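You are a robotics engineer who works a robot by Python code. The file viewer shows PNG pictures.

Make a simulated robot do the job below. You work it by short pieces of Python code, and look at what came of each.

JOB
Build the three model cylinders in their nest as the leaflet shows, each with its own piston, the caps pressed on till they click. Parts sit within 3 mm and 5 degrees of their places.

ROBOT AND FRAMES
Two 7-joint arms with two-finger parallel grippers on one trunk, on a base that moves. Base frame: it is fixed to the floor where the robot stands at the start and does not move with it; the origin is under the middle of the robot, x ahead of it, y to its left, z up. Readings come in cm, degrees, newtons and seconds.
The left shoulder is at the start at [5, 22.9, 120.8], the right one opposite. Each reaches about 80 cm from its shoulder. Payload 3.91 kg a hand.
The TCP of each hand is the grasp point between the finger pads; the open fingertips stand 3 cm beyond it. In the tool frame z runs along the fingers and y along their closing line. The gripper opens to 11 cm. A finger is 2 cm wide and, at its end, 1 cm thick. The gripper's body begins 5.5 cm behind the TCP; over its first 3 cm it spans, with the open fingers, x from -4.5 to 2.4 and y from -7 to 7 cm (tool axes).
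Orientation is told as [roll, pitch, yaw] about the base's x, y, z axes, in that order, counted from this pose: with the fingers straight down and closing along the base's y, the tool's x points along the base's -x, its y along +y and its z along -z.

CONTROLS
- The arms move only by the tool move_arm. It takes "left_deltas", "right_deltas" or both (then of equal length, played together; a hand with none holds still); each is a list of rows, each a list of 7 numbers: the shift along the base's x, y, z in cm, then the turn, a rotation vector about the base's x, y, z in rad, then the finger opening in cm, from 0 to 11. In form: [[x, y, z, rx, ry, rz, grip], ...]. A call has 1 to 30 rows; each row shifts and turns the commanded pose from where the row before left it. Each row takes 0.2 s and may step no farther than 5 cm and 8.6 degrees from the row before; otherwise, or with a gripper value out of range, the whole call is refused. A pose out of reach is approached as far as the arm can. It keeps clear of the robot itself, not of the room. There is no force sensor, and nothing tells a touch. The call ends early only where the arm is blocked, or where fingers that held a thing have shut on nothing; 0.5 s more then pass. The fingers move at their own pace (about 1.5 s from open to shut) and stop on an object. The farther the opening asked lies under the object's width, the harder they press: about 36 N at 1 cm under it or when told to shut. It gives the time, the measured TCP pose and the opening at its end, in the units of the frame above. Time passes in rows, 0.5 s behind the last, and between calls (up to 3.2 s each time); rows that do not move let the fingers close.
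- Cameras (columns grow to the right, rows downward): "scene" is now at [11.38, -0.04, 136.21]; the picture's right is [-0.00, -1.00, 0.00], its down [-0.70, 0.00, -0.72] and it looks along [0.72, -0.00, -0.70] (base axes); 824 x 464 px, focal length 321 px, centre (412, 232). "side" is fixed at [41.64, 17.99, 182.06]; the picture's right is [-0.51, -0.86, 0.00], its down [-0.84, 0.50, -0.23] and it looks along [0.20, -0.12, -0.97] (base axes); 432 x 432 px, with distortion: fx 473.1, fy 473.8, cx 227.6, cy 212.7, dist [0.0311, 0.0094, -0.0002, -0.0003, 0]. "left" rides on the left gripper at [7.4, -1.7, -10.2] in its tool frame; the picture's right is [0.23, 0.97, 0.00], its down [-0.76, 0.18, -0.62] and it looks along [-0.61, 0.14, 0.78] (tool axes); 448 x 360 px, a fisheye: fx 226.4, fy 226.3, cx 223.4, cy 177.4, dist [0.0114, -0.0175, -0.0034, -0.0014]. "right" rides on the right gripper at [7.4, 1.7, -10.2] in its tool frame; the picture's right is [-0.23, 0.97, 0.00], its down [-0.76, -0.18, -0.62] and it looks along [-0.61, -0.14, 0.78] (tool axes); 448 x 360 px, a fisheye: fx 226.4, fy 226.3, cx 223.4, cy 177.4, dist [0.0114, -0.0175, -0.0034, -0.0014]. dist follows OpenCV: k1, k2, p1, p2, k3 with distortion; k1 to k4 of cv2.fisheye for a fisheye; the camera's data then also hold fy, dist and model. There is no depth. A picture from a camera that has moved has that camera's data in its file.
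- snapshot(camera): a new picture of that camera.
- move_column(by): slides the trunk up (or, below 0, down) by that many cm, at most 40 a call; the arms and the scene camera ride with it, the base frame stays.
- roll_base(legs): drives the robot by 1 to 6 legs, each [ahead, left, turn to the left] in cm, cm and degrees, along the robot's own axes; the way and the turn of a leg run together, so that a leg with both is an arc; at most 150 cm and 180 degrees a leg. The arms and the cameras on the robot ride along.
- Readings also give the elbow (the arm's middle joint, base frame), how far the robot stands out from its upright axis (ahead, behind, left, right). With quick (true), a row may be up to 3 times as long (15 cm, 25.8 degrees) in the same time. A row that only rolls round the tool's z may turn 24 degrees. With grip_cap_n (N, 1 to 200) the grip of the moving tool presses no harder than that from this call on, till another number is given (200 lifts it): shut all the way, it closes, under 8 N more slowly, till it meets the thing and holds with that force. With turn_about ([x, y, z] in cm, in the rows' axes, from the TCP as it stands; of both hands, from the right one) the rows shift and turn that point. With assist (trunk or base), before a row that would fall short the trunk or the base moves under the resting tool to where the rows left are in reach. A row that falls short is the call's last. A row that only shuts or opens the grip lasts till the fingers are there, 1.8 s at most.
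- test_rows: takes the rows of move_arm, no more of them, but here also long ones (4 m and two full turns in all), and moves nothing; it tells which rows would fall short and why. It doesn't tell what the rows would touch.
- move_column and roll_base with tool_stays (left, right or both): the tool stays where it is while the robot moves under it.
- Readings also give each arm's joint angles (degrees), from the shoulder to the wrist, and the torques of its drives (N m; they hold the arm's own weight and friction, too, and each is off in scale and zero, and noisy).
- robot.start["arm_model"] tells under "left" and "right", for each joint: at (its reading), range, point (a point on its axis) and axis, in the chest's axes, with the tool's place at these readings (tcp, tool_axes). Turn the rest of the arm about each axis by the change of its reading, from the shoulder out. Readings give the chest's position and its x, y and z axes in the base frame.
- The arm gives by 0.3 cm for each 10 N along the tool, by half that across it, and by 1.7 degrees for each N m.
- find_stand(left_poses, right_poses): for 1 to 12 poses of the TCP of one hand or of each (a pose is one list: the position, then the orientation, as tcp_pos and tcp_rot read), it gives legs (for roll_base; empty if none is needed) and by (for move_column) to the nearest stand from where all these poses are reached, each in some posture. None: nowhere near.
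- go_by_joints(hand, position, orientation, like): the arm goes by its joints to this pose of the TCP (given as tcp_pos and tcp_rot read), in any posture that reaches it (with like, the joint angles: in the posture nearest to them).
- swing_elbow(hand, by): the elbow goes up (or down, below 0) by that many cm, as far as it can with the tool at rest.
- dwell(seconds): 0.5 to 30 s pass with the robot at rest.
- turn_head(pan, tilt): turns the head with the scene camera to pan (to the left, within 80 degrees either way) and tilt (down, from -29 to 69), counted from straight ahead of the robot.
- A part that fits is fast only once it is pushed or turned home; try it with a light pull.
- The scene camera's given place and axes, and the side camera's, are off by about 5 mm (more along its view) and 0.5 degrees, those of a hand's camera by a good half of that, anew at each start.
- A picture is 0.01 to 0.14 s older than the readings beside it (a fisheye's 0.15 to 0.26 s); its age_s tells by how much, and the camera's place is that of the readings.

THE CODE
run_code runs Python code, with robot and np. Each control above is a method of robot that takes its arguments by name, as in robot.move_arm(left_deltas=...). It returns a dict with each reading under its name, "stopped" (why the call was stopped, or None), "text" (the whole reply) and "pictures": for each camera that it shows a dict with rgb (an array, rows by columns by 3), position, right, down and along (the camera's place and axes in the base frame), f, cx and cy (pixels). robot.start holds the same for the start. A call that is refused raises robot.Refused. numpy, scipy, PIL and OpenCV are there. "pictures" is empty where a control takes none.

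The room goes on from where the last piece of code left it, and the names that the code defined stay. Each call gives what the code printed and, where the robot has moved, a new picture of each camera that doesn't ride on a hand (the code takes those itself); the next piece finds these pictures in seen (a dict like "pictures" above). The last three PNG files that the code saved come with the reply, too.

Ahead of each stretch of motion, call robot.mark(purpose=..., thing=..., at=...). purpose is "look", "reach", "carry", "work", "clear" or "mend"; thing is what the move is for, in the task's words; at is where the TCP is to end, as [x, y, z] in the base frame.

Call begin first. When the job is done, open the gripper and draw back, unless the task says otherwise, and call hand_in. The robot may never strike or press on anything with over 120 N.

Request:
begin()

```text
The code runs in /workdir/runs/start0.
clock: 0.0
left_tcp_pos: [37.27, 18.51, 108.21]
left_tcp_rot: [0.0, -0.1, 0.0]
left_grip_width: 11.03
left_joint angles: [79.9, 48.6, -65.4, 121.6, -86.7, 107.9, -107.9]
left_joint torques: [10.02, 1.03, 4.25, -0.01, 0.05, 0.2, -0.1]
left_elbow: [27.02, 44.84, 117.75]
right_tcp_pos: [33.2, -12.06, 116.76]
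right_tcp_rot: [0.2, 0.0, 0.0]
right_grip_width: 11.0
right_joint angles: [91.2, 34.4, -60.2, 120.9, -72.3, 115.2, -89.3]
right_joint torques: [10.75, 0.03, 4.88, -1.3, -0.08, -0.05, 0.08]
right_elbow: [31.38, -39.06, 122.39]
trunk travel left (down, up): [-42.8, 7.5]
robot x, y, heading: [-0.01, -0.11, 0.2]
stands out: [41.8, 29.5, 51.7, 45.9]
chest position: [0.03, -0.02, 120.77]
chest axes: [[1.0, 0.0, 0.0], [0.0, 1.0, 0.0], [0.0, 0.0, 1.0]]
head pan, tilt: [-0.2, 44.2]
at 0 s; pictures: scene, side
```

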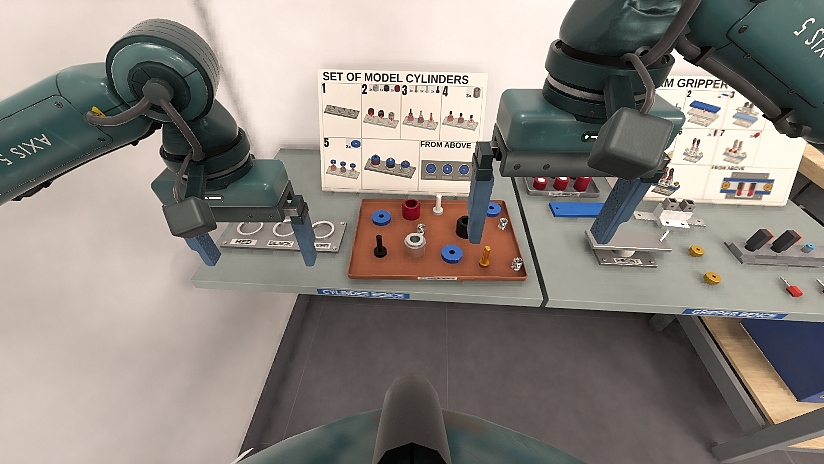

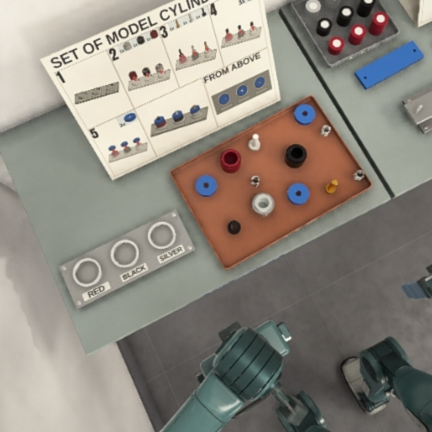

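```python
from PIL import Image
import cv2
S=robot.start
print(S.keys())
print(S['arm_model'])
for k,p in S['pictures'].items():
    print(k,{a:(b if a!='rgb' else b.shape) for a,b in p.items()})
def crop(p,box,s,name):
    im=Image.fromarray(p['rgb']).crop(box)
    im=im.resize((int(im.width*s),int(im.height*s)),Image.BICUBIC); im.save(name)
crop(S['pictures']['scene'],(310,60,500,200),7,'a.png')
crop(S['pictures']['side'],(30,0,290,190),5,'b.png')
crop(S['pictures']['scene'],(335,185,545,295),6,'c.png')
```

```text
dict_keys(['stopped', 'text', 'clock', 'left_tcp_pos', 'left_tcp_rot', 'left_grip_width', 'left_joint angles', 'left_joint torques', 'left_elbow', 'right_tcp_pos', 'right_tcp_rot', 'right_grip_width', 'right_joint angles', 'right_joint torques', 'right_elbow', 'trunk travel left (down, up)', 'robot x, y, heading', 'stands out', 'chest position', 'chest axes', 'head pan, tilt', 'pictures', 'arm_model'])
{'left': {'at': [79.93, 48.59, -65.35, 121.62, -86.72, 107.95, -107.93], 'range': [[-66.0, 170.0], [-23.0, 147.0], [-147.0, 147.0], [2.0, 144.0], [-164.0, 164.0], [-115.0, 115.0], [-172.0, 172.0]], 'point': [[5.0, 16.46, 0.0], [5.0, 22.9, 0.0], [11.06, 29.88, -1.08], [26.68, 44.95, -3.0], [31.37, 36.91, 0.07], [37.33, 18.44, 6.37], [37.33, 18.44, 0.87]], 'axis': [[0.0, -1.0, 0.0], [0.1749, 0.0, 0.9846], [-0.6512, -0.75, 0.1157], [0.149, -0.2758, -0.9496], [-0.2922, 0.9052, -0.3088], [0.9517, 0.3071, -0.0002], [0.0, 0.0006, 1.0]], 'slides': [False, False, False, False, False, False, False], 'tcp': [37.33, 18.43, -12.63], 'tool_axes': [[-1.0, 0.0008, 0.0], [0.0008, 1.0, -0.0006], [0.0, -0.0006, -1.0]]}, 'right': {'at': [91.16, 34.41, -60.16, 120.87, -72.34, 115.16, -89.26], 'range': [[-66.0, 170.0], [-23.0, 147.0], [-147.0, 147.0], [2.0, 144.0], [-164.0, 164.0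], [-115.0, 115.0], [-172.0, 172.0]], 'point': [[5.0, -16.46, 0.0], [5.0, -22.9, 0.0], [12.67, -28.16, 0.16], [31.53, -38.99, 1.53], [33.33, -30.54, 6.18], [33.1, -12.1, 14.89], [33.1, -12.09, 9.39]], 'axis': [[0.0, -1.0, 0.0], [0.0202, 0.0, -0.9998], [0.8248, -0.5652, 0.0167], [-0.2987, -0.4104, 0.8616], [-0.0111, 0.9042, 0.4269], [-0.9999, -0.0122, -0.0003], [0.0002, 0.0019, -1.0]], 'slides': [False, False, False, False, False, False, False], 'tcp': [33.11, -12.06, -4.11], 'tool_axes': [[-1.0, 0.0007, -0.0002], [0.0007, 1.0, 0.0019], [0.0002, 0.0019, -1.0]]}}
scene {'position': array([ 1.1380e+01, -4.0000e-02,  1.3621e+02]), 'right': array([-0.0043, -1.    ,  0.    ]), 'down': array([-0.6973,  0.003 , -0.7168]), 'along': array([ 0.7168, -0.0031, -0.6973]), 'f': 321.2, 'cx': 412.0, 'cy': 232.0, 'age_s': 0.024, 'rgb': (464, 824, 3)}
right {'position': array([ 25.64, -10.51, 126.9 ]), 'right': array([0.2273, 0.9738, 0.002 ]), 'down': array([ 0.7617, -0.1791,  0.6226]), 'along': array([ 0.6067, -0.1399, -0.7826]), 'f': 226.4, 'cx': 223.4, 'cy': 177.4, 'fy': 226.3, 'dist': array([ 0.0114, -0.0175, -0.0034, -0.0014]), 'model': 'fisheye', 'age_s': 0.196, 'rgb': (360, 448, 3)}
left {'position': array([ 30.14,  16.59, 118.42]), 'right': array([-0.2258,  0.9742, -0.0012]), 'down': array([0.7607, 0.1771, 0.6245]), 'along': array([ 0.6085,  0.14  , -0.781 ]), 'f': 226.4, 'cx': 223.4, 'cy': 177.4, 'fy': 226.3, 'dist': array([ 0.0114, -0.0175, -0.0034, -0.0014]), 'model': 'fisheye', 'age_s': 0.199, 'rgb': (360, 448, 3)}
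side {'position': array([ 41.64,  17.99, 182.06]), 'right': array([-0.5101, -0.8601,  0.    ]), 'down': array([-0.8361,  0.4959, -0.2346]), 'along': array([ 0.2017, -0.1197, -0.9721]), 'f': 473.1, 'cx': 227.6, 'cy': 212.7, 'fy': 473.8, 'dist': array([ 0.0311,  0.0094, -0.0002, -0.0003,  0.    ]), 'model': 'radial', 'age_s': 0.023, 'rgb': (432, 432, 3)}
at 0 s; pictures: a.png, b.png, c.png
```

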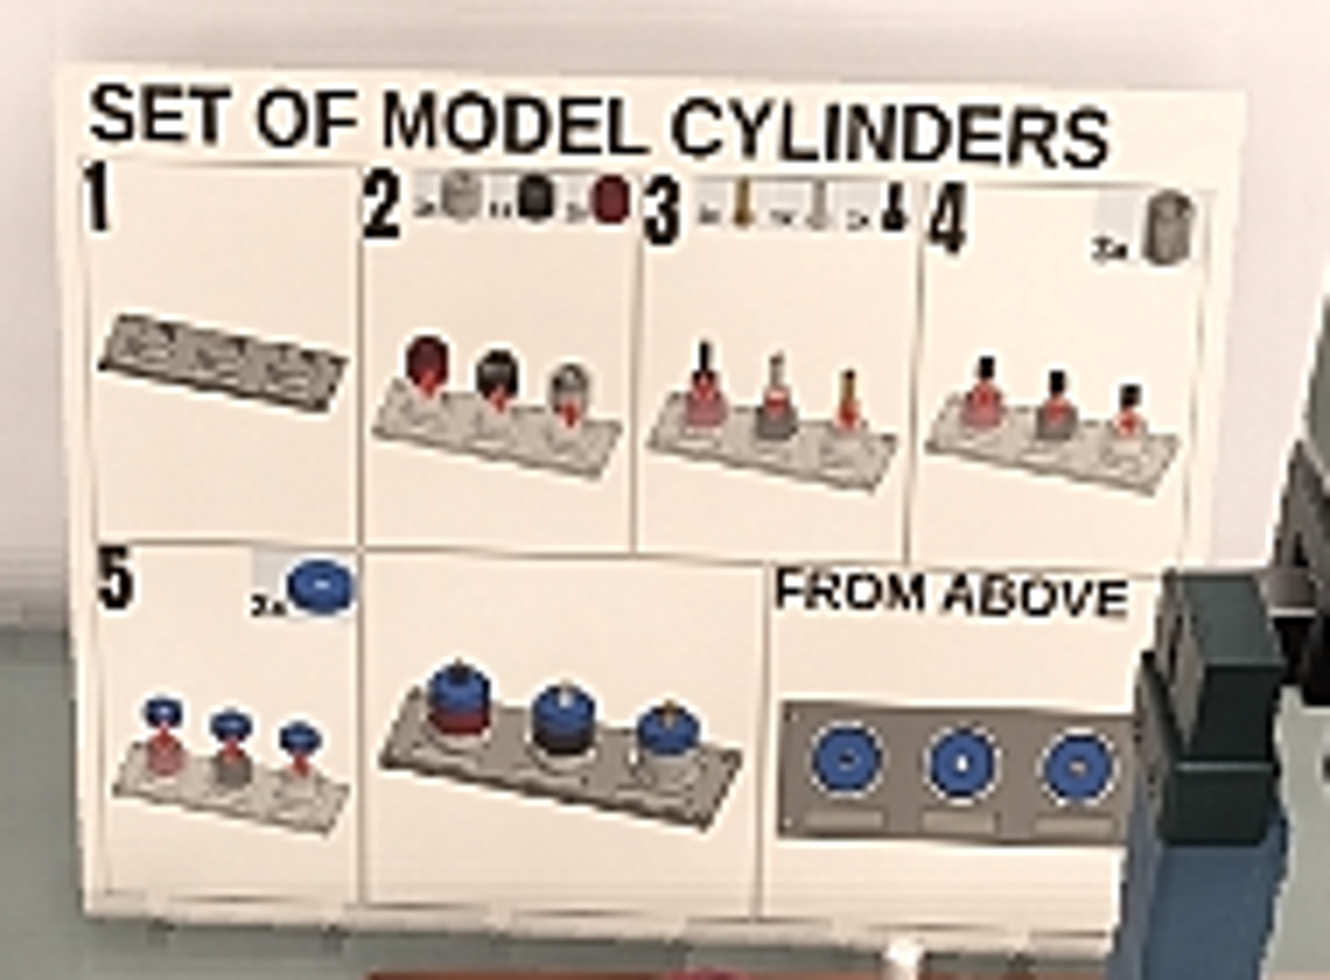

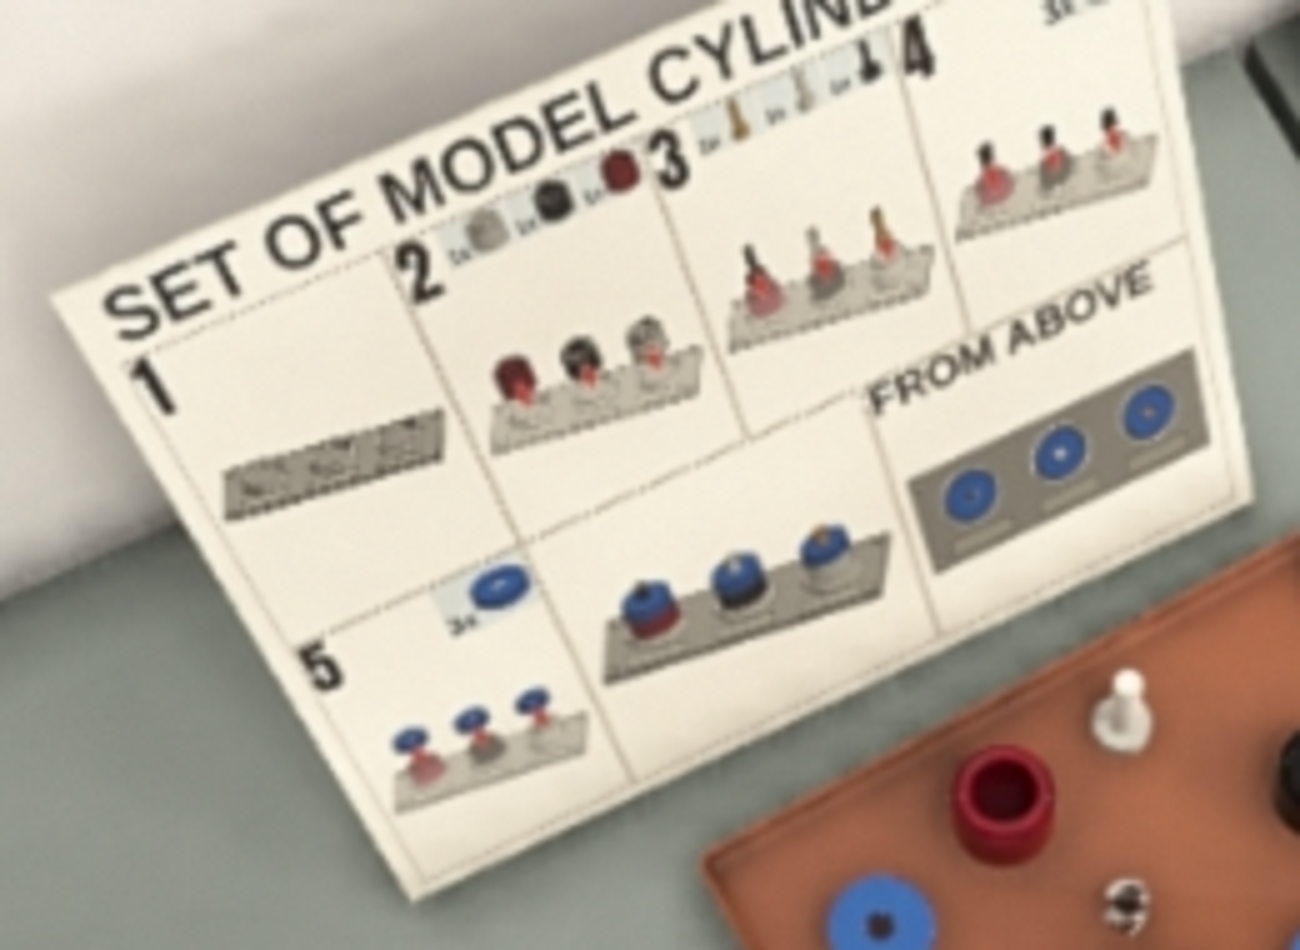

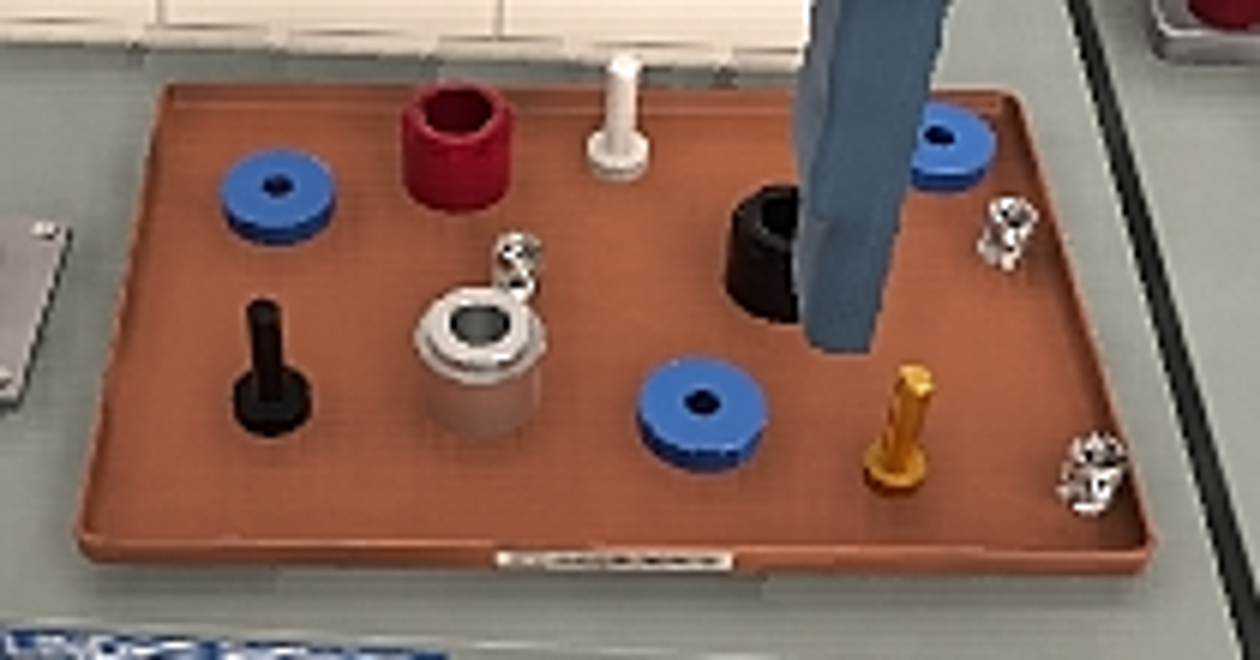

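```python
crop(S['pictures']['left'],(0,0,448,360),3,'a.png')
crop(S['pictures']['right'],(0,0,448,360),3,'b.png')
crop(S['pictures']['side'],(40,80,390,320),4,'c.png')
```

```text
at 0 s; pictures: a.png, b.png, c.png
```

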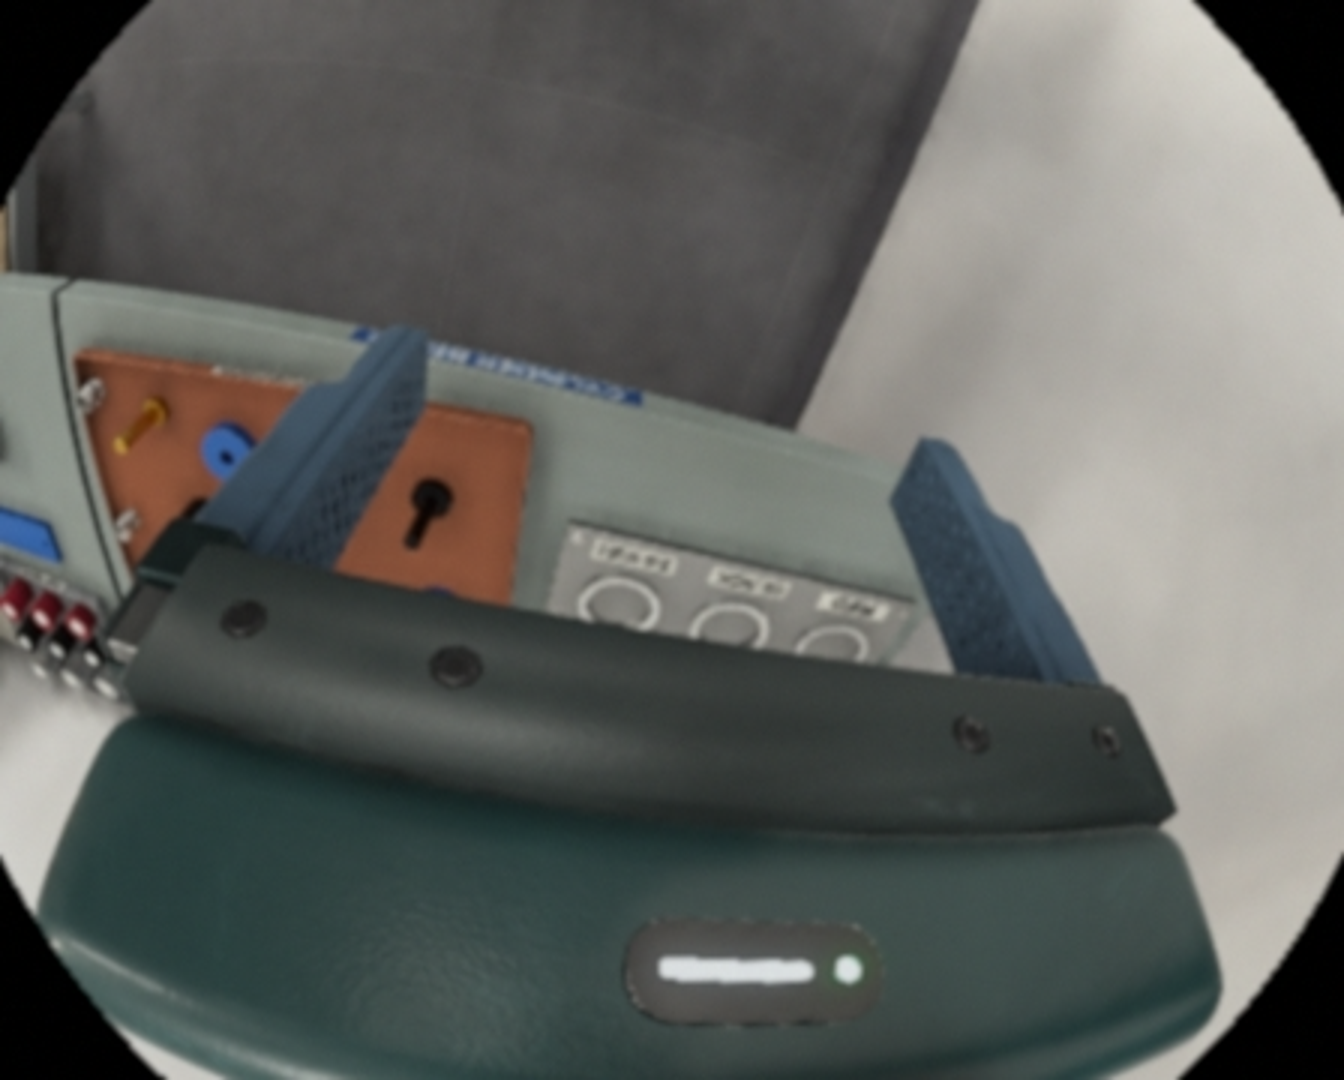

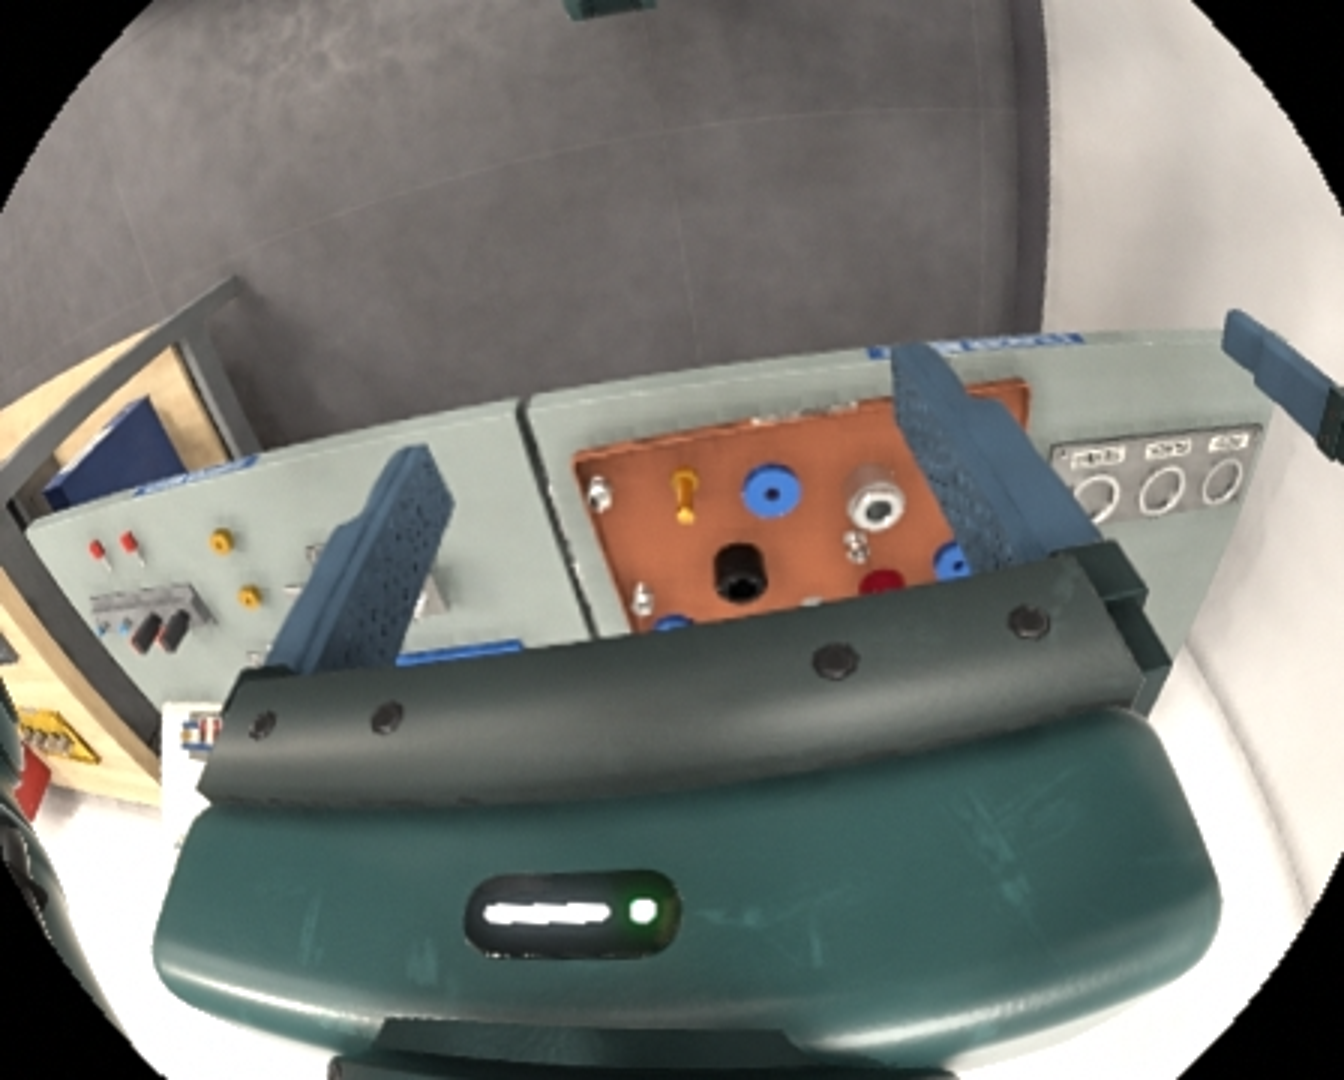

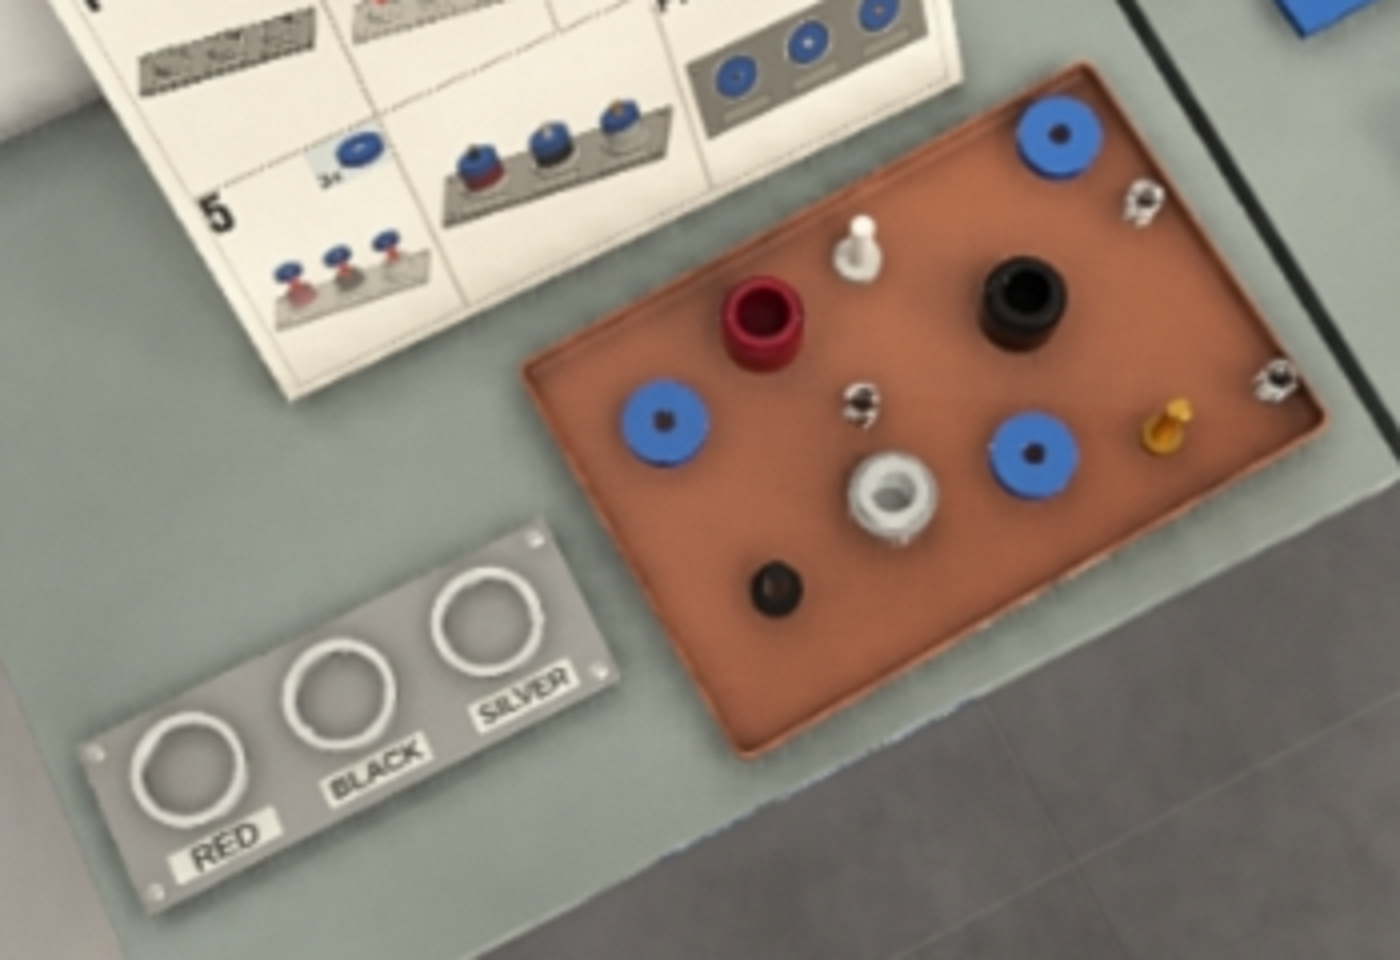

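```python
from scipy.spatial.transform import Rotation as Rot
from scipy.optimize import least_squares
from PIL import ImageDraw
np.set_printoptions(precision=3,suppress=True,linewidth=160)
def camR(p):
    R=np.array([p['right'],p['down'],p['along']],float)
    u,s,vt=np.linalg.svd(R); return u@vt
def proj(p,X):
    X=np.asarray(X,float); c=(X-np.asarray(p['position']))@camR(p).T
    f=p['f']; fy=p.get('fy',f); m=p.get('model')
    if m=='fisheye':
        r=np.hypot(c[...,0],c[...,1])+1e-12; th=np.arctan2(r,c[...,2]); k=p['dist']
        d=th*(1+k[0]*th**2+k[1]*th**4+k[2]*th**6+k[3]*th**8)
        x=c[...,0]/r*d; y=c[...,1]/r*d
    else:
        x=c[...,0]/c[...,2]; y=c[...,1]/c[...,2]
        if m=='radial':
            k1,k2,p1,p2,k3=p['dist']; r2=x*x+y*y; g=1+k1*r2+k2*r2**2+k3*r2**3
            x,y=x*g+2*p1*x*y+p2*(r2+2*x*x), y*g+p1*(r2+2*y*y)+2*p2*x*y
    return np.stack([f*x+p['cx'],fy*y+p['cy']],-1)
def ray(p,uv):
    f=p['f']; fy=p.get('fy',f); m=p.get('model')
    x=(uv[0]-p['cx'])/f; y=(uv[1]-p['cy'])/fy
    if m=='fisheye':
        d=np.hypot(x,y)+1e-12; th=d; k=p['dist']
        for i in range(30): th=d/(1+k[0]*th**2+k[1]*th**4+k[2]*th**6+k[3]*th**8)
        c=np.array([x/d*np.sin(th),y/d*np.sin(th),np.cos(th)])
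    else:
        if m=='radial':
            x,y=cv2.undistortPoints(np.array([[[x,y]]]),np.eye(3),np.array(p['dist']))[0,0]
        c=np.array([x,y,1.]); c/=np.linalg.norm(c)
    return np.asarray(p['position'],float), camR(p).T@c
def atz(p,uv,z):
    o,d=ray(p,uv); return o+d*(z-o[2])/d[2]
def tri(obs):
    A=np.zeros((3,3)); b=np.zeros(3)
    for p,uv in obs:
        o,d=ray(p,uv); M=np.eye(3)-np.outer(d,d); A+=M; b+=M@o
    X=np.linalg.solve(A,b)
    return X,[proj(p,X)-np.array(uv) for p,uv in obs]
P0=S['pictures']
sc=lambda u,v:(335+u/6,185+v/6)
sd=lambda u,v:(40+u/4,80+v/4)
h3=lambda u,v:(u/3,v/3)
pts={
'capA':[(P0['scene'],sc(278,186)),(P0['side'],sd(664,421))],
'capB':[(P0['scene'],sc(702,402)),(P0['side'],sd(1034,454)),(P0['right'],h3(772,493)),(P0['left'],h3(227,457))],
'capC':[(P0['scene'],sc(939,135)),(P0['side'],sd(1060,134))],
'red':[(P0['scene'],sc(457,108)),(P0['side'],sd(763,311))],
'silver':[(P0['scene'],sc(480,323)),(P0['side'],sd(893,491)),(P0['right'],h3(877,511))],
'black':[(P0['side'],sd(1026,292)),(P0['right'],h3(742,582))],
'pw':[(P0['scene'],sc(624,65)),(P0['side'],sd(863,226))],
'pb':[(P0['scene'],sc(262,309)),(P0['side'],sd(773,583)),(P0['left'],h3(412,542))],
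'py':[(P0['scene'],sc(917,379)),(P0['side'],sd(1180,410)),(P0['right'],h3(686,516)),(P0['left'],h3(122,446))],
's1':[(P0['scene'],sc(517,250)),(P0['side'],sd(862,399))],
's2':[(P0['scene'],sc(1013,213)),(P0['side'],sd(1146,198))],
's3':[(P0['scene'],sc(1103,452)),(P0['side'],sd(1280,378))],
'trayFL':[(P0['scene'],sc(84,538)),(P0['side'],sd(745,756)),(P0['left'],h3(530,426)),(P0['right'],h3(1027,381))],
'trayFR':[(P0['scene'],sc(1150,552)),(P0['side'],sd(1327,422)),(P0['right'],h3(575,456)),(P0['left'],h3(78,354))],
'trayBL':[(P0['scene'],sc(168,88)),(P0['side'],sd(524,371))],
'trayBR':[(P0['scene'],sc(1012,93)),(P0['side'],sd(1086,63))],
'nS':[(P0['side'],sd(487,621)),(P0['left'],h3(619,607))],
'nB':[(P0['side'],sd(339,694)),(P0['right'],h3(1164,491)),(P0['left'],h3(729,631))],
'nR':[(P0['side'],sd(188,770)),(P0['right'],h3(1222,482))],
}
for k,o in pts.items():
    X,r=tri(o); print(k,X,np.array(r).ravel())
crop(P0['scene'],(180,190,370,300),7,'a.png')
```

```text
capA [69.221  7.015 85.337] [ 0.161 -0.056 -0.128  0.143]
capB [58.002 -9.275 83.557] [ 1.357  3.824 -1.034  0.222  1.677  2.333 -1.222  0.653]
capC [ 72.356 -20.027  85.287] [ 0.415 -0.12  -0.392  0.283]
red [71.066 -0.173 87.821] [ 0.311 -0.105 -0.266  0.262]
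silver [59.565 -1.308 86.319] [ 1.913  3.167 -0.034 -0.098  2.256  2.473]
black [ 65.697 -13.642  84.164] [-0.778  1.042 -0.837  0.683]
pw [71.993 -6.799 89.233] [ 0.378 -0.124 -0.341  0.3  ]
pb [58.173  6.853 88.682] [-0.853  2.537  0.012 -0.351 -1.22   2.429]
py [ 55.53  -15.933  87.57 ] [ 1.038  3.573 -1.377  0.05   1.258  1.998 -1.391  0.616]
s1 [64.684 -2.466 86.092] [ 0.476 -0.159 -0.389  0.377]
s2 [ 66.523 -21.647  86.227] [ 0.367 -0.1   -0.337  0.228]
s3 [ 54.361 -22.135  86.233] [ 0.241 -0.055 -0.203  0.125]
trayFL [51.951 12.459 83.197] [ 1.329  4.764 -1.072  0.408 -2.29   1.641  2.185  2.071]
trayFR [ 51.497 -23.884  82.993] [ 0.644  4.207 -1.86   0.662  0.468  2.754 -1.518  0.729]
trayBL [75.456 12.064 85.366] [ 0.115 -0.039 -0.092  0.108]
trayBR [ 75.258 -23.653  85.153] [ 0.351 -0.1   -0.341  0.236]
nS [64.945 20.57  83.558] [-0.862  0.646 -1.032 -0.076]
nB [65.711 29.064 83.088] [-0.785  0.034  0.75   0.386 -1.266 -1.228]
nR [66.322 37.516 82.624] [ 0.095 -0.583  0.214 -0.309]
at 0 s; pictures: a.png
```

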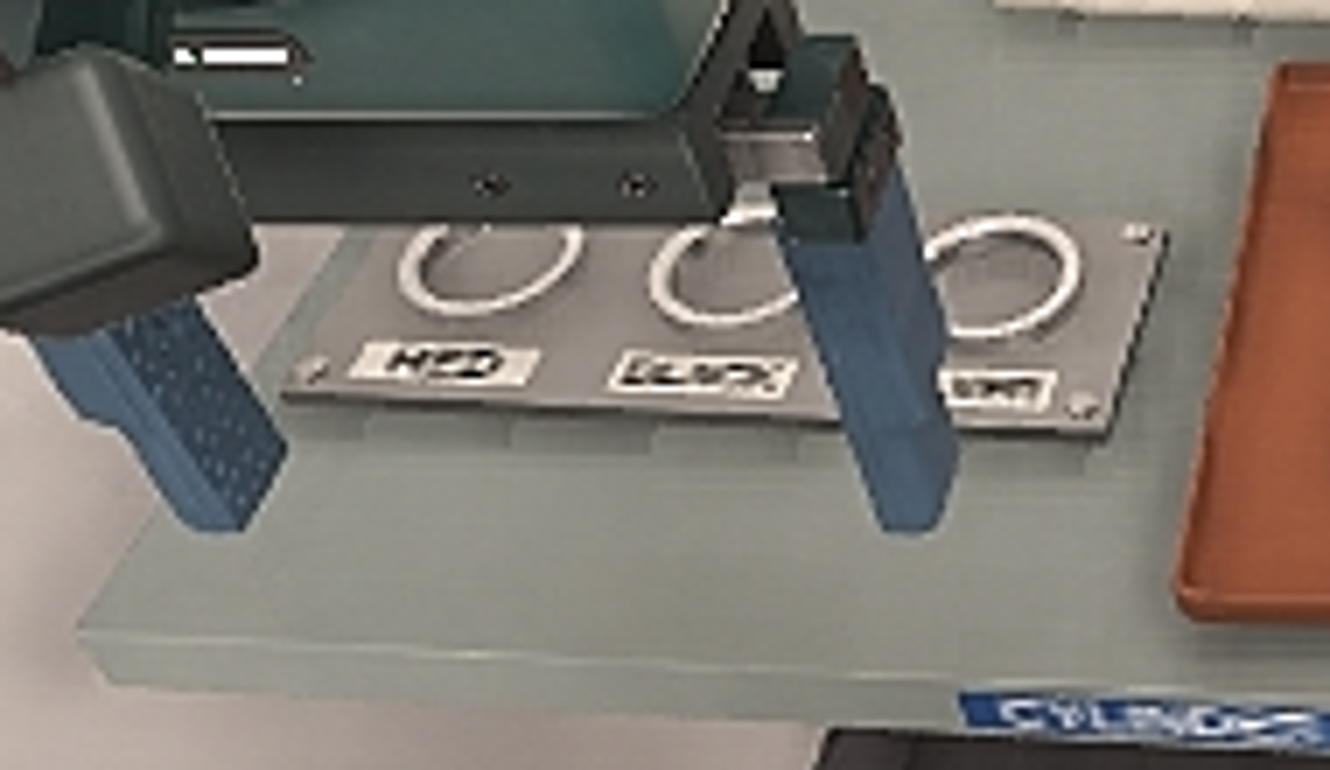

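```python
s7=lambda u,v:(180+u/7,190+v/7)
pts['nS'].append((P0['scene'],s7(991,276)))
pts['nB'].append((P0['scene'],s7(741,266)))
pts['nR'].append((P0['scene'],s7(492,255)))
pts['bolt1']=[(P0['scene'],s7(1138,234)),(P0['side'],sd(535,538))]
pts['bolt2']=[(P0['scene'],s7(1081,405)),(P0['side'],sd(601,671)),(P0['left'],h3(579,537))]
pts['bolt3']=[(P0['scene'],s7(314,370)),(P0['side'],sd(156,892))]
la=lambda u,v:(310+u/7,60+v/7); lb=lambda u,v:(30+u/5,v/5)
pts['lfTL']=[(P0['scene'],la(57,65)),(P0['side'],lb(50,296))]
pts['lfBL']=[(P0['scene'],la(86,914)),(P0['side'],lb(413,903))]
pts['tabFL']=[(P0['scene'],s7(80,630)),(P0['side'],(87,354))]
def adj(p,d):
    q=dict(p); R=Rot.from_rotvec(np.radians(d[3:6])).as_matrix(); C=camR(p)@R.T
    q['position']=np.asarray(p['position'])+d[:3]; q['right'],q['down'],q['along']=C; return q
names=list(pts); cams=['scene','side','left','right']
cn={id(P0[c]):c for c in cams}
def res(x):
    Q={c:adj(P0[c],x[6*i:6*i+6]) for i,c in enumerate(cams)}
    X=dict(zip(names,x[24:].reshape(-1,3))); r=[]
    for k in names:
        for p,uv in pts[k]: r+=list((proj(Q[cn[id(p)]],X[k])-uv)/0.4)
    for i,c in enumerate(cams):
        s=0.5 if i<2 else 0.3
        r+=list(x[6*i:6*i+6]/s)
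    for g in (['capA','capB','capC'],['trayFL','trayFR','trayBL','trayBR'],['nS','nB','nR'],['pw','pb','py'],['red','silver','black'],['s1','s2','s3']):
        z=np.array([X[k][2] for k in g]); r+=list((z-z.mean())/0.05)
    return np.array(r)
x0=np.r_[np.zeros(24),np.concatenate([tri(pts[k])[0] for k in names])]
o=least_squares(res,x0,loss='soft_l1')
print(o.cost); print(o.x[:24].reshape(4,6))
W0=dict(zip(names,o.x[24:].reshape(-1,3)))
for k in names: print(k,W0[k])
Q0={c:adj(P0[c],o.x[6*i:6*i+6]) for i,c in enumerate(cams)}
for uv in [(262,446),(311,296)]: print('wall',atz(Q0['scene'],uv,0))
for uv in [(192,280),(541,301),(800,314)]: print('edge',atz(Q0['scene'],uv,W0['tabFL'][2]))
poses=[list(W0[k][:2])+[z,0,0,yw] for k,z,yw in [('capC',86,35),('capC',96,35),('s3',87,-45),('nR',87,0),('nR',97,0),('pb',89,0),('red',87,0),('nS',97,0)]]
print(robot.find_stand(left_poses=poses))
```

```text
28.182008711678296
[[-0.215 -0.173 -0.559  0.009  0.559 -0.046]
 [ 0.136 -0.256  0.042  0.389 -0.004 -0.134]
 [ 0.068  0.003 -0.119 -0.117  0.143 -0.065]
 [-0.043  0.156  0.358 -0.06  -0.146  0.218]]
capA [70.034  7.04  82.867]
capB [58.106 -9.288 82.879]
capC [ 73.106 -20.645  82.868]
red [71.994 -0.364 85.243]
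silver [59.872 -1.164 85.236]
black [ 65.518 -13.159  85.222]
pw [72.732 -7.104 87.043]
pb [58.798  6.657 87.062]
py [ 55.539 -15.956  87.052]
s1 [65.284 -2.656 83.819]
s2 [ 67.15  -22.301  83.828]
s3 [ 54.743 -22.803  83.833]
trayFL [52.027 12.626 82.492]
trayFR [ 51.459 -23.965  82.494]
trayBL [76.632 12.22  82.514]
trayBR [ 76.174 -24.433  82.51 ]
nS [65.275 20.736 82.955]
nB [65.865 29.314 82.96 ]
nR [66.386 37.888 82.949]
bolt1 [68.111 16.33  82.198]
bolt2 [59.919 16.911 82.356]
bolt3 [61.785 42.331 82.161]
lfTL [ 97.371  22.983 107.828]
lfBL [81.995 24.13  81.541]
tabFL [51.989 45.689 81.257]
wall [39.179 53.472  0.   ]
wall [102.791  49.773   0.   ]
edge [51.993 45.564 81.257]
edge [ 46.5   -25.884  81.257]
edge [ 43.347 -74.563  81.257]
{'stopped': None, 'text': 'legs: [[30.0, -15.0, 0.0]]\nby: 0.0', 'legs': [[30.0, -15.0, 0.0]], 'by': 0.0, 'pictures': {}}
at 0 s; pictures: scene, side
```

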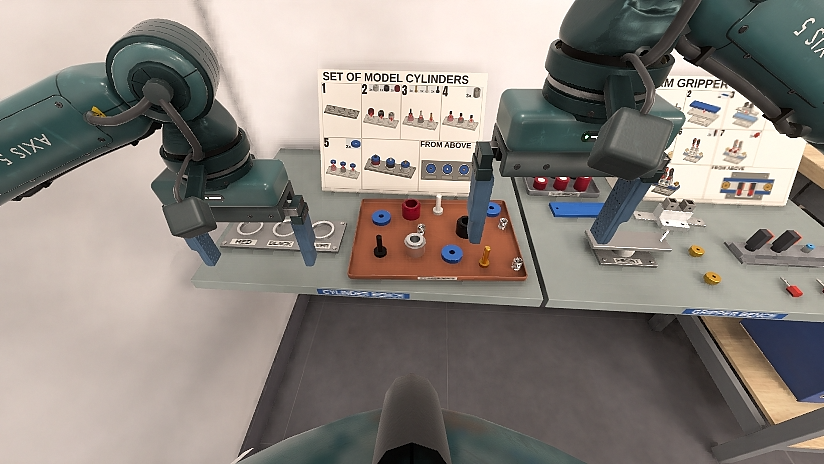

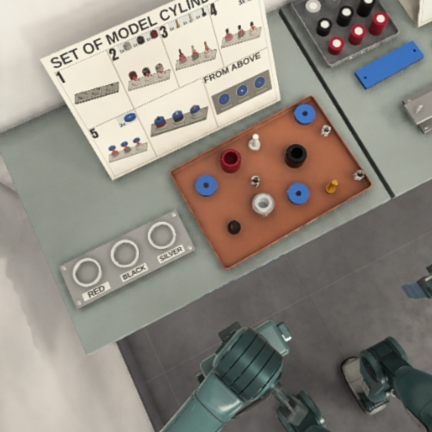

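```python
AM=S['arm_model']
def fk(q,side='left'):
    m=AM[side]; R=np.eye(3); t=np.zeros(3); P=[];A=[]
    for i in range(7):
        a=np.array(m['axis'][i]); a=a/np.linalg.norm(a); p=np.array(m['point'][i])
        P.append(R@p+t); A.append(R@a)
        Ri=Rot.from_rotvec(a*np.radians(q[i]-m['at'][i])).as_matrix()
        t=t+R@(p-Ri@p); R=R@Ri
    return R@np.array(m['tcp'])+t, R@np.array(m['tool_axes']).T, np.array(P),np.array(A)
R0=np.diag([-1.,1,-1])
def toolR(rpy): return Rot.from_euler('xyz',rpy,degrees=True).as_matrix()@R0
def track(q,pos,yaw,n=30):
    q=np.array(q,float); p0,Ra,_,_=fk(q); Rb=toolR([0,0,yaw]); rv=Rot.from_matrix(Rb@Ra.T).as_rotvec()
    for s in np.linspace(0,1,n):
        pt=p0+(pos-p0)*s; Rt=Rot.from_rotvec(rv*s).as_matrix()@Ra
        for it in range(3):
            p,R,P,A=fk(q); J=np.vstack([np.cross(A,p-P).T,A.T*30])
            e=np.r_[pt-p,Rot.from_matrix(Rt@R.T).as_rotvec()*30]
            q+=np.degrees(np.linalg.pinv(J)@e)
    return q
for base in [(24,-17)]:
    ch=np.array([base[0],base[1],120.8]); q=AM['left']['at']
    for k,z in [('red',86),('nR',97),('nR',87),('black',86),('nB',87),('silver',86),('nS',87),('pb',89),('pb',97),('nR',90),('py',89),('s3',86),('s3',95),('capC',84.6),('nS',97)]:
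        q=track(q,np.r_[W0[k][:2],z]-ch,45)
        print(k,z,q.round(0),(fk(q)[2][3]+ch).round(0))
print(robot.test_rows(right_deltas=[[-3,-23,-5,0,0,0,11]])['text'])
```

```text
red 86 [  61.   35.  -77.   89. -113.   85.  -83.] [ 52.  22. 108.]
nR 97 [  64.   79.  -67.   80.  -94.   86. -135.] [ 36.  36. 118.]
nR 87 [  55.   74.  -72.   73.  -94.   72. -137.] [ 38.  35. 115.]
black 86 [  59.   20.  -81.   95. -119.   90.  -63.] [ 55.  15. 106.]
nB 87 [  55.   74.  -73.   90. -100.   73. -119.] [ 38.  35. 115.]
silver 86 [  54.   45.  -80.  117. -119.   87.  -65.] [ 48.  26. 107.]
nS 87 [  55.   70.  -74.  101. -105.   75. -103.] [ 40.  34. 114.]
pb 89 [  55.   61.  -76.  123. -113.   85.  -73.] [ 43.  32. 112.]
pb 97 [  63.   63.  -70.  128. -102.   94.  -72.] [ 44.  33. 114.]
nR 90 [  58.   76.  -71.   76.  -94.   76. -136.] [ 37.  35. 116.]
py 89 [  56.   19.  -82.  114. -121.   99.  -44.] [ 54.  14. 104.]
s3 86 [  54.    6.  -86.  102. -125.   96.  -43.] [ 54.   7. 103.]
s3 95 [  61.    4.  -78.  108. -116.  107.  -38.] [ 56.   6. 106.]
capC 84.6 [  62.    1.  -79.   62. -119.   86.  -75.] [ 57.   4. 107.]
nS 97 [  61.   73.  -65.  107.  -98.   90. -103.] [ 39.  35. 116.]
every row is in reach
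at 0 s; pictures: scene, side
```

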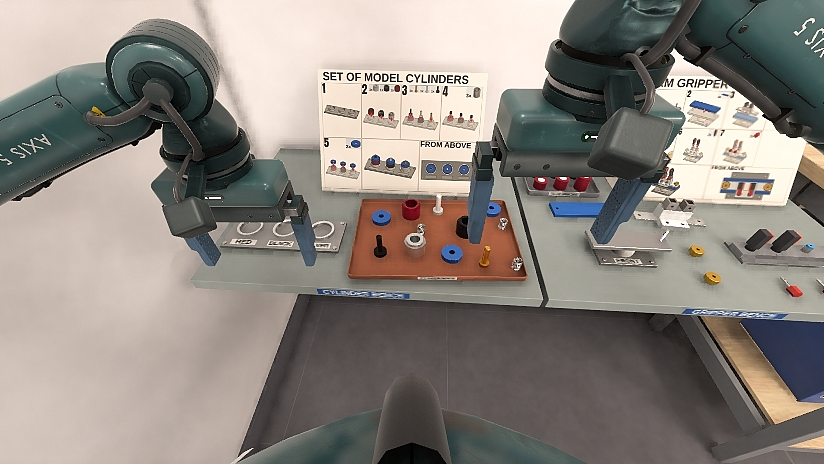

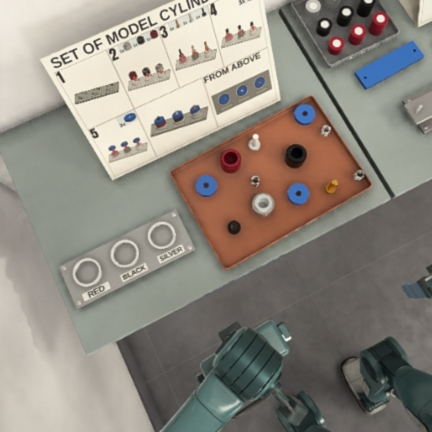

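```python
def ease(n):
    t=np.arange(n+1)/n
    return 0.35*t+0.65*(3*t**2-2*t**3)
robot.mark(purpose='clear',thing='right hand, out of the way of the tray',at=[30.2,-35.1,111.8])
d=np.array([-3,-23,-5.])
r=robot.move_arm(right_deltas=[list(d*s)+[0,0,0,11] for s in np.diff(ease(8))])
print(r['stopped'],r['right_tcp_pos'],r['right_elbow'])
robot.mark(purpose='reach',thing='red barrel in the tray',at=[61.3,1.5,108.2])
r=robot.roll_base(legs=[[24,-17,0]])
print(r['text'])
r=robot.turn_head(pan=30,tilt=52)
print(r['text'])
s=robot.snapshot(camera='left'); print(s.keys()); print(s['text'])
crop(s['pictures']['left'],(0,0,448,360),3,'a.png')
```

```text
None [30.01, -35.08, 111.69] [8.2, -54.04, 121.5]
clock: 4.3
left_tcp_pos: [60.95, 1.57, 108.24]
left_tcp_rot: [0.0, -0.1, 0.0]
left_grip_width: 11.03
left_joint angles: [79.9, 48.6, -65.4, 121.6, -86.7, 108.0, -107.9]
left_joint torques: [9.8, 1.49, 4.22, 0.07, -0.05, 0.1, -0.09]
left_elbow: [50.45, 28.09, 117.69]
right_tcp_pos: [53.78, -51.94, 111.7]
right_tcp_rot: [0.2, 0.0, 0.1]
right_grip_width: 11.0
right_joint angles: [91.4, 87.2, -69.5, 129.6, -75.5, 106.6, -135.5]
right_joint torques: [5.17, 0.05, 5.05, -0.88, -0.19, -0.05, 0.05]
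right_elbow: [31.99, -70.71, 121.61]
trunk travel left (down, up): [-42.8, 7.5]
robot x, y, heading: [23.86, -17.17, 0.3]
stands out: [41.8, 29.5, 51.7, 60.1]
chest position: [23.63, -16.92, 120.77]
chest axes: [[1.0, 0.0015, 0.0007], [-0.0015, 1.0, -0.0003], [-0.0007, 0.0003, 1.0]]
head pan, tilt: [-0.2, 44.2]
clock: 5.6
left_tcp_pos: [61.04, 1.55, 108.26]
left_tcp_rot: [0.0, -0.1, 0.0]
left_grip_width: 11.03
left_joint angles: [79.9, 48.6, -65.4, 121.6, -86.7, 107.9, -107.9]
left_joint torques: [10.06, 0.93, 4.17, -0.19, 0.0, 0.16, -0.13]
left_elbow: [50.22, 28.01, 117.75]
right_tcp_pos: [53.85, -51.97, 111.7]
right_tcp_rot: [0.2, 0.0, 0.0]
right_grip_width: 11.0
right_joint angles: [91.4, 87.3, -69.5, 129.6, -75.5, 106.6, -135.5]
right_joint torques: [4.8, -0.14, 4.98, -1.19, -0.05, 0.03, 0.05]
right_elbow: [32.22, -70.54, 121.51]
trunk travel left (down, up): [-42.8, 7.5]
robot x, y, heading: [23.39, -17.03, 0.2]
stands out: [41.8, 29.5, 51.7, 60.1]
chest position: [23.71, -16.93, 120.81]
chest axes: [[1.0, 0.0015, 0.0], [-0.0015, 1.0, 0.0], [0.0, 0.0, 1.0]]
head pan, tilt: [29.9, 51.9]
dict_keys(['stopped', 'text', 'taken', 'pictures'])
taken
at 6 s; pictures: scene, side, a.png
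```

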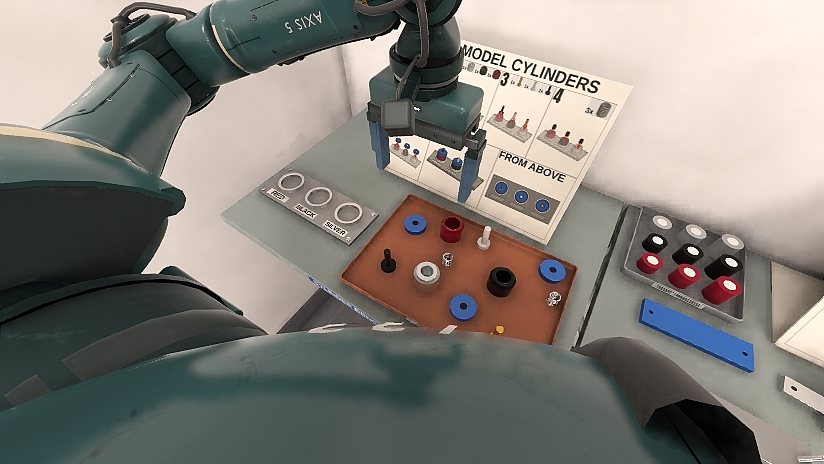

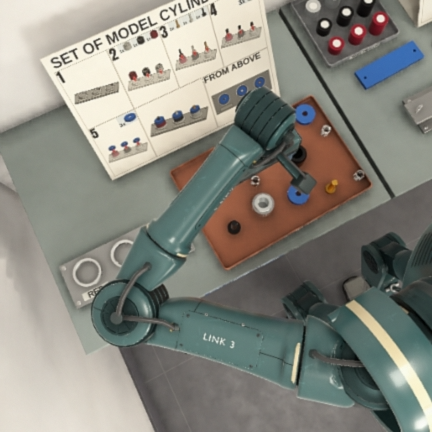

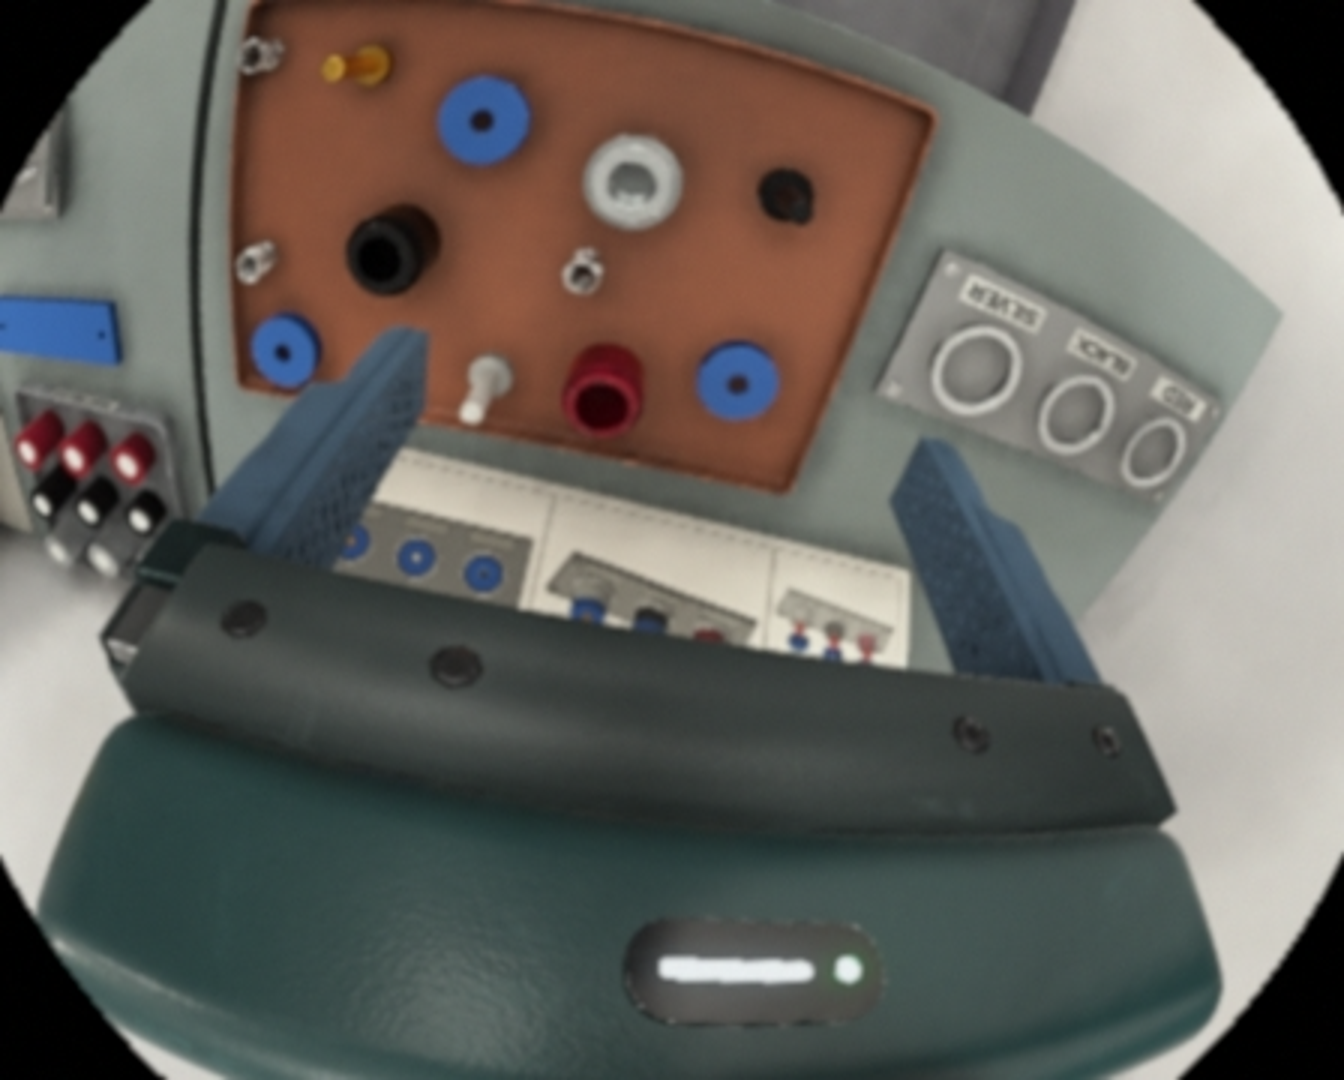

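```python
last=r
def snap(cam,n=4):
    ps=[robot.snapshot(camera=cam)['pictures'][cam] for i in range(n)]
    p=dict(ps[-1]); p['rgb']=np.mean([q['rgb'].astype(float) for q in ps],0).round().astype(np.uint8)
    p['noise']=float(np.std(ps[0]['rgb'].astype(float)-ps[-1]['rgb'])); p['cam']=cam
    p['tcp']=np.array(last['left_tcp_pos']); p['rot']=np.array(last['left_tcp_rot']); p['grip']=last['left_grip_width']
    return p
V={}
for c in cams:
    V[c+'0']=dict(P0[c],cam=c,tcp=np.array(S['left_tcp_pos']),rot=np.array(S['left_tcp_rot']),grip=11.03)
V['L1']=snap('left'); V['S1']=snap('scene'); V['R1']=snap('right')
for k in ['L1','S1']: print({a:b for a,b in V[k].items() if a!='rgb'})
crop(V['S1'],(380,30,640,250),5,'a.png')
crop(V['S1'],(335,185,585,345),5.5,'b.png')
crop(V['S1'],(250,160,390,250),9,'c.png')
```

```text
{'position': array([ 53.68,  -0.27, 118.4 ]), 'right': array([-0.228,  0.974, -0.002]), 'down': array([0.761, 0.179, 0.623]), 'along': array([ 0.607,  0.141, -0.782]), 'f': 226.4, 'cx': 223.4, 'cy': 177.4, 'fy': 226.3, 'dist': array([ 0.011, -0.018, -0.003, -0.001]), 'model': 'fisheye', 'age_s': 0.183, 'noise': 2.4972954636812004, 'cam': 'left', 'tcp': array([ 61.04,   1.55, 108.26]), 'rot': array([ 0. , -0.1,  0. ]), 'grip': 11.03}
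{'position': array([ 33.39, -13.05, 135.12]), 'right': array([ 0.5  , -0.866,  0.   ]), 'down': array([-0.682, -0.394, -0.617]), 'along': array([ 0.534,  0.308, -0.787]), 'f': 321.2, 'cx': 412.0, 'cy': 232.0, 'age_s': 0.041, 'noise': 1.0799572886951712, 'cam': 'scene', 'tcp': array([ 61.04,   1.55, 108.26]), 'rot': array([ 0. , -0.1,  0. ]), 'grip': 11.03}
at 6 s; pictures: a.png, b.png, c.png
```

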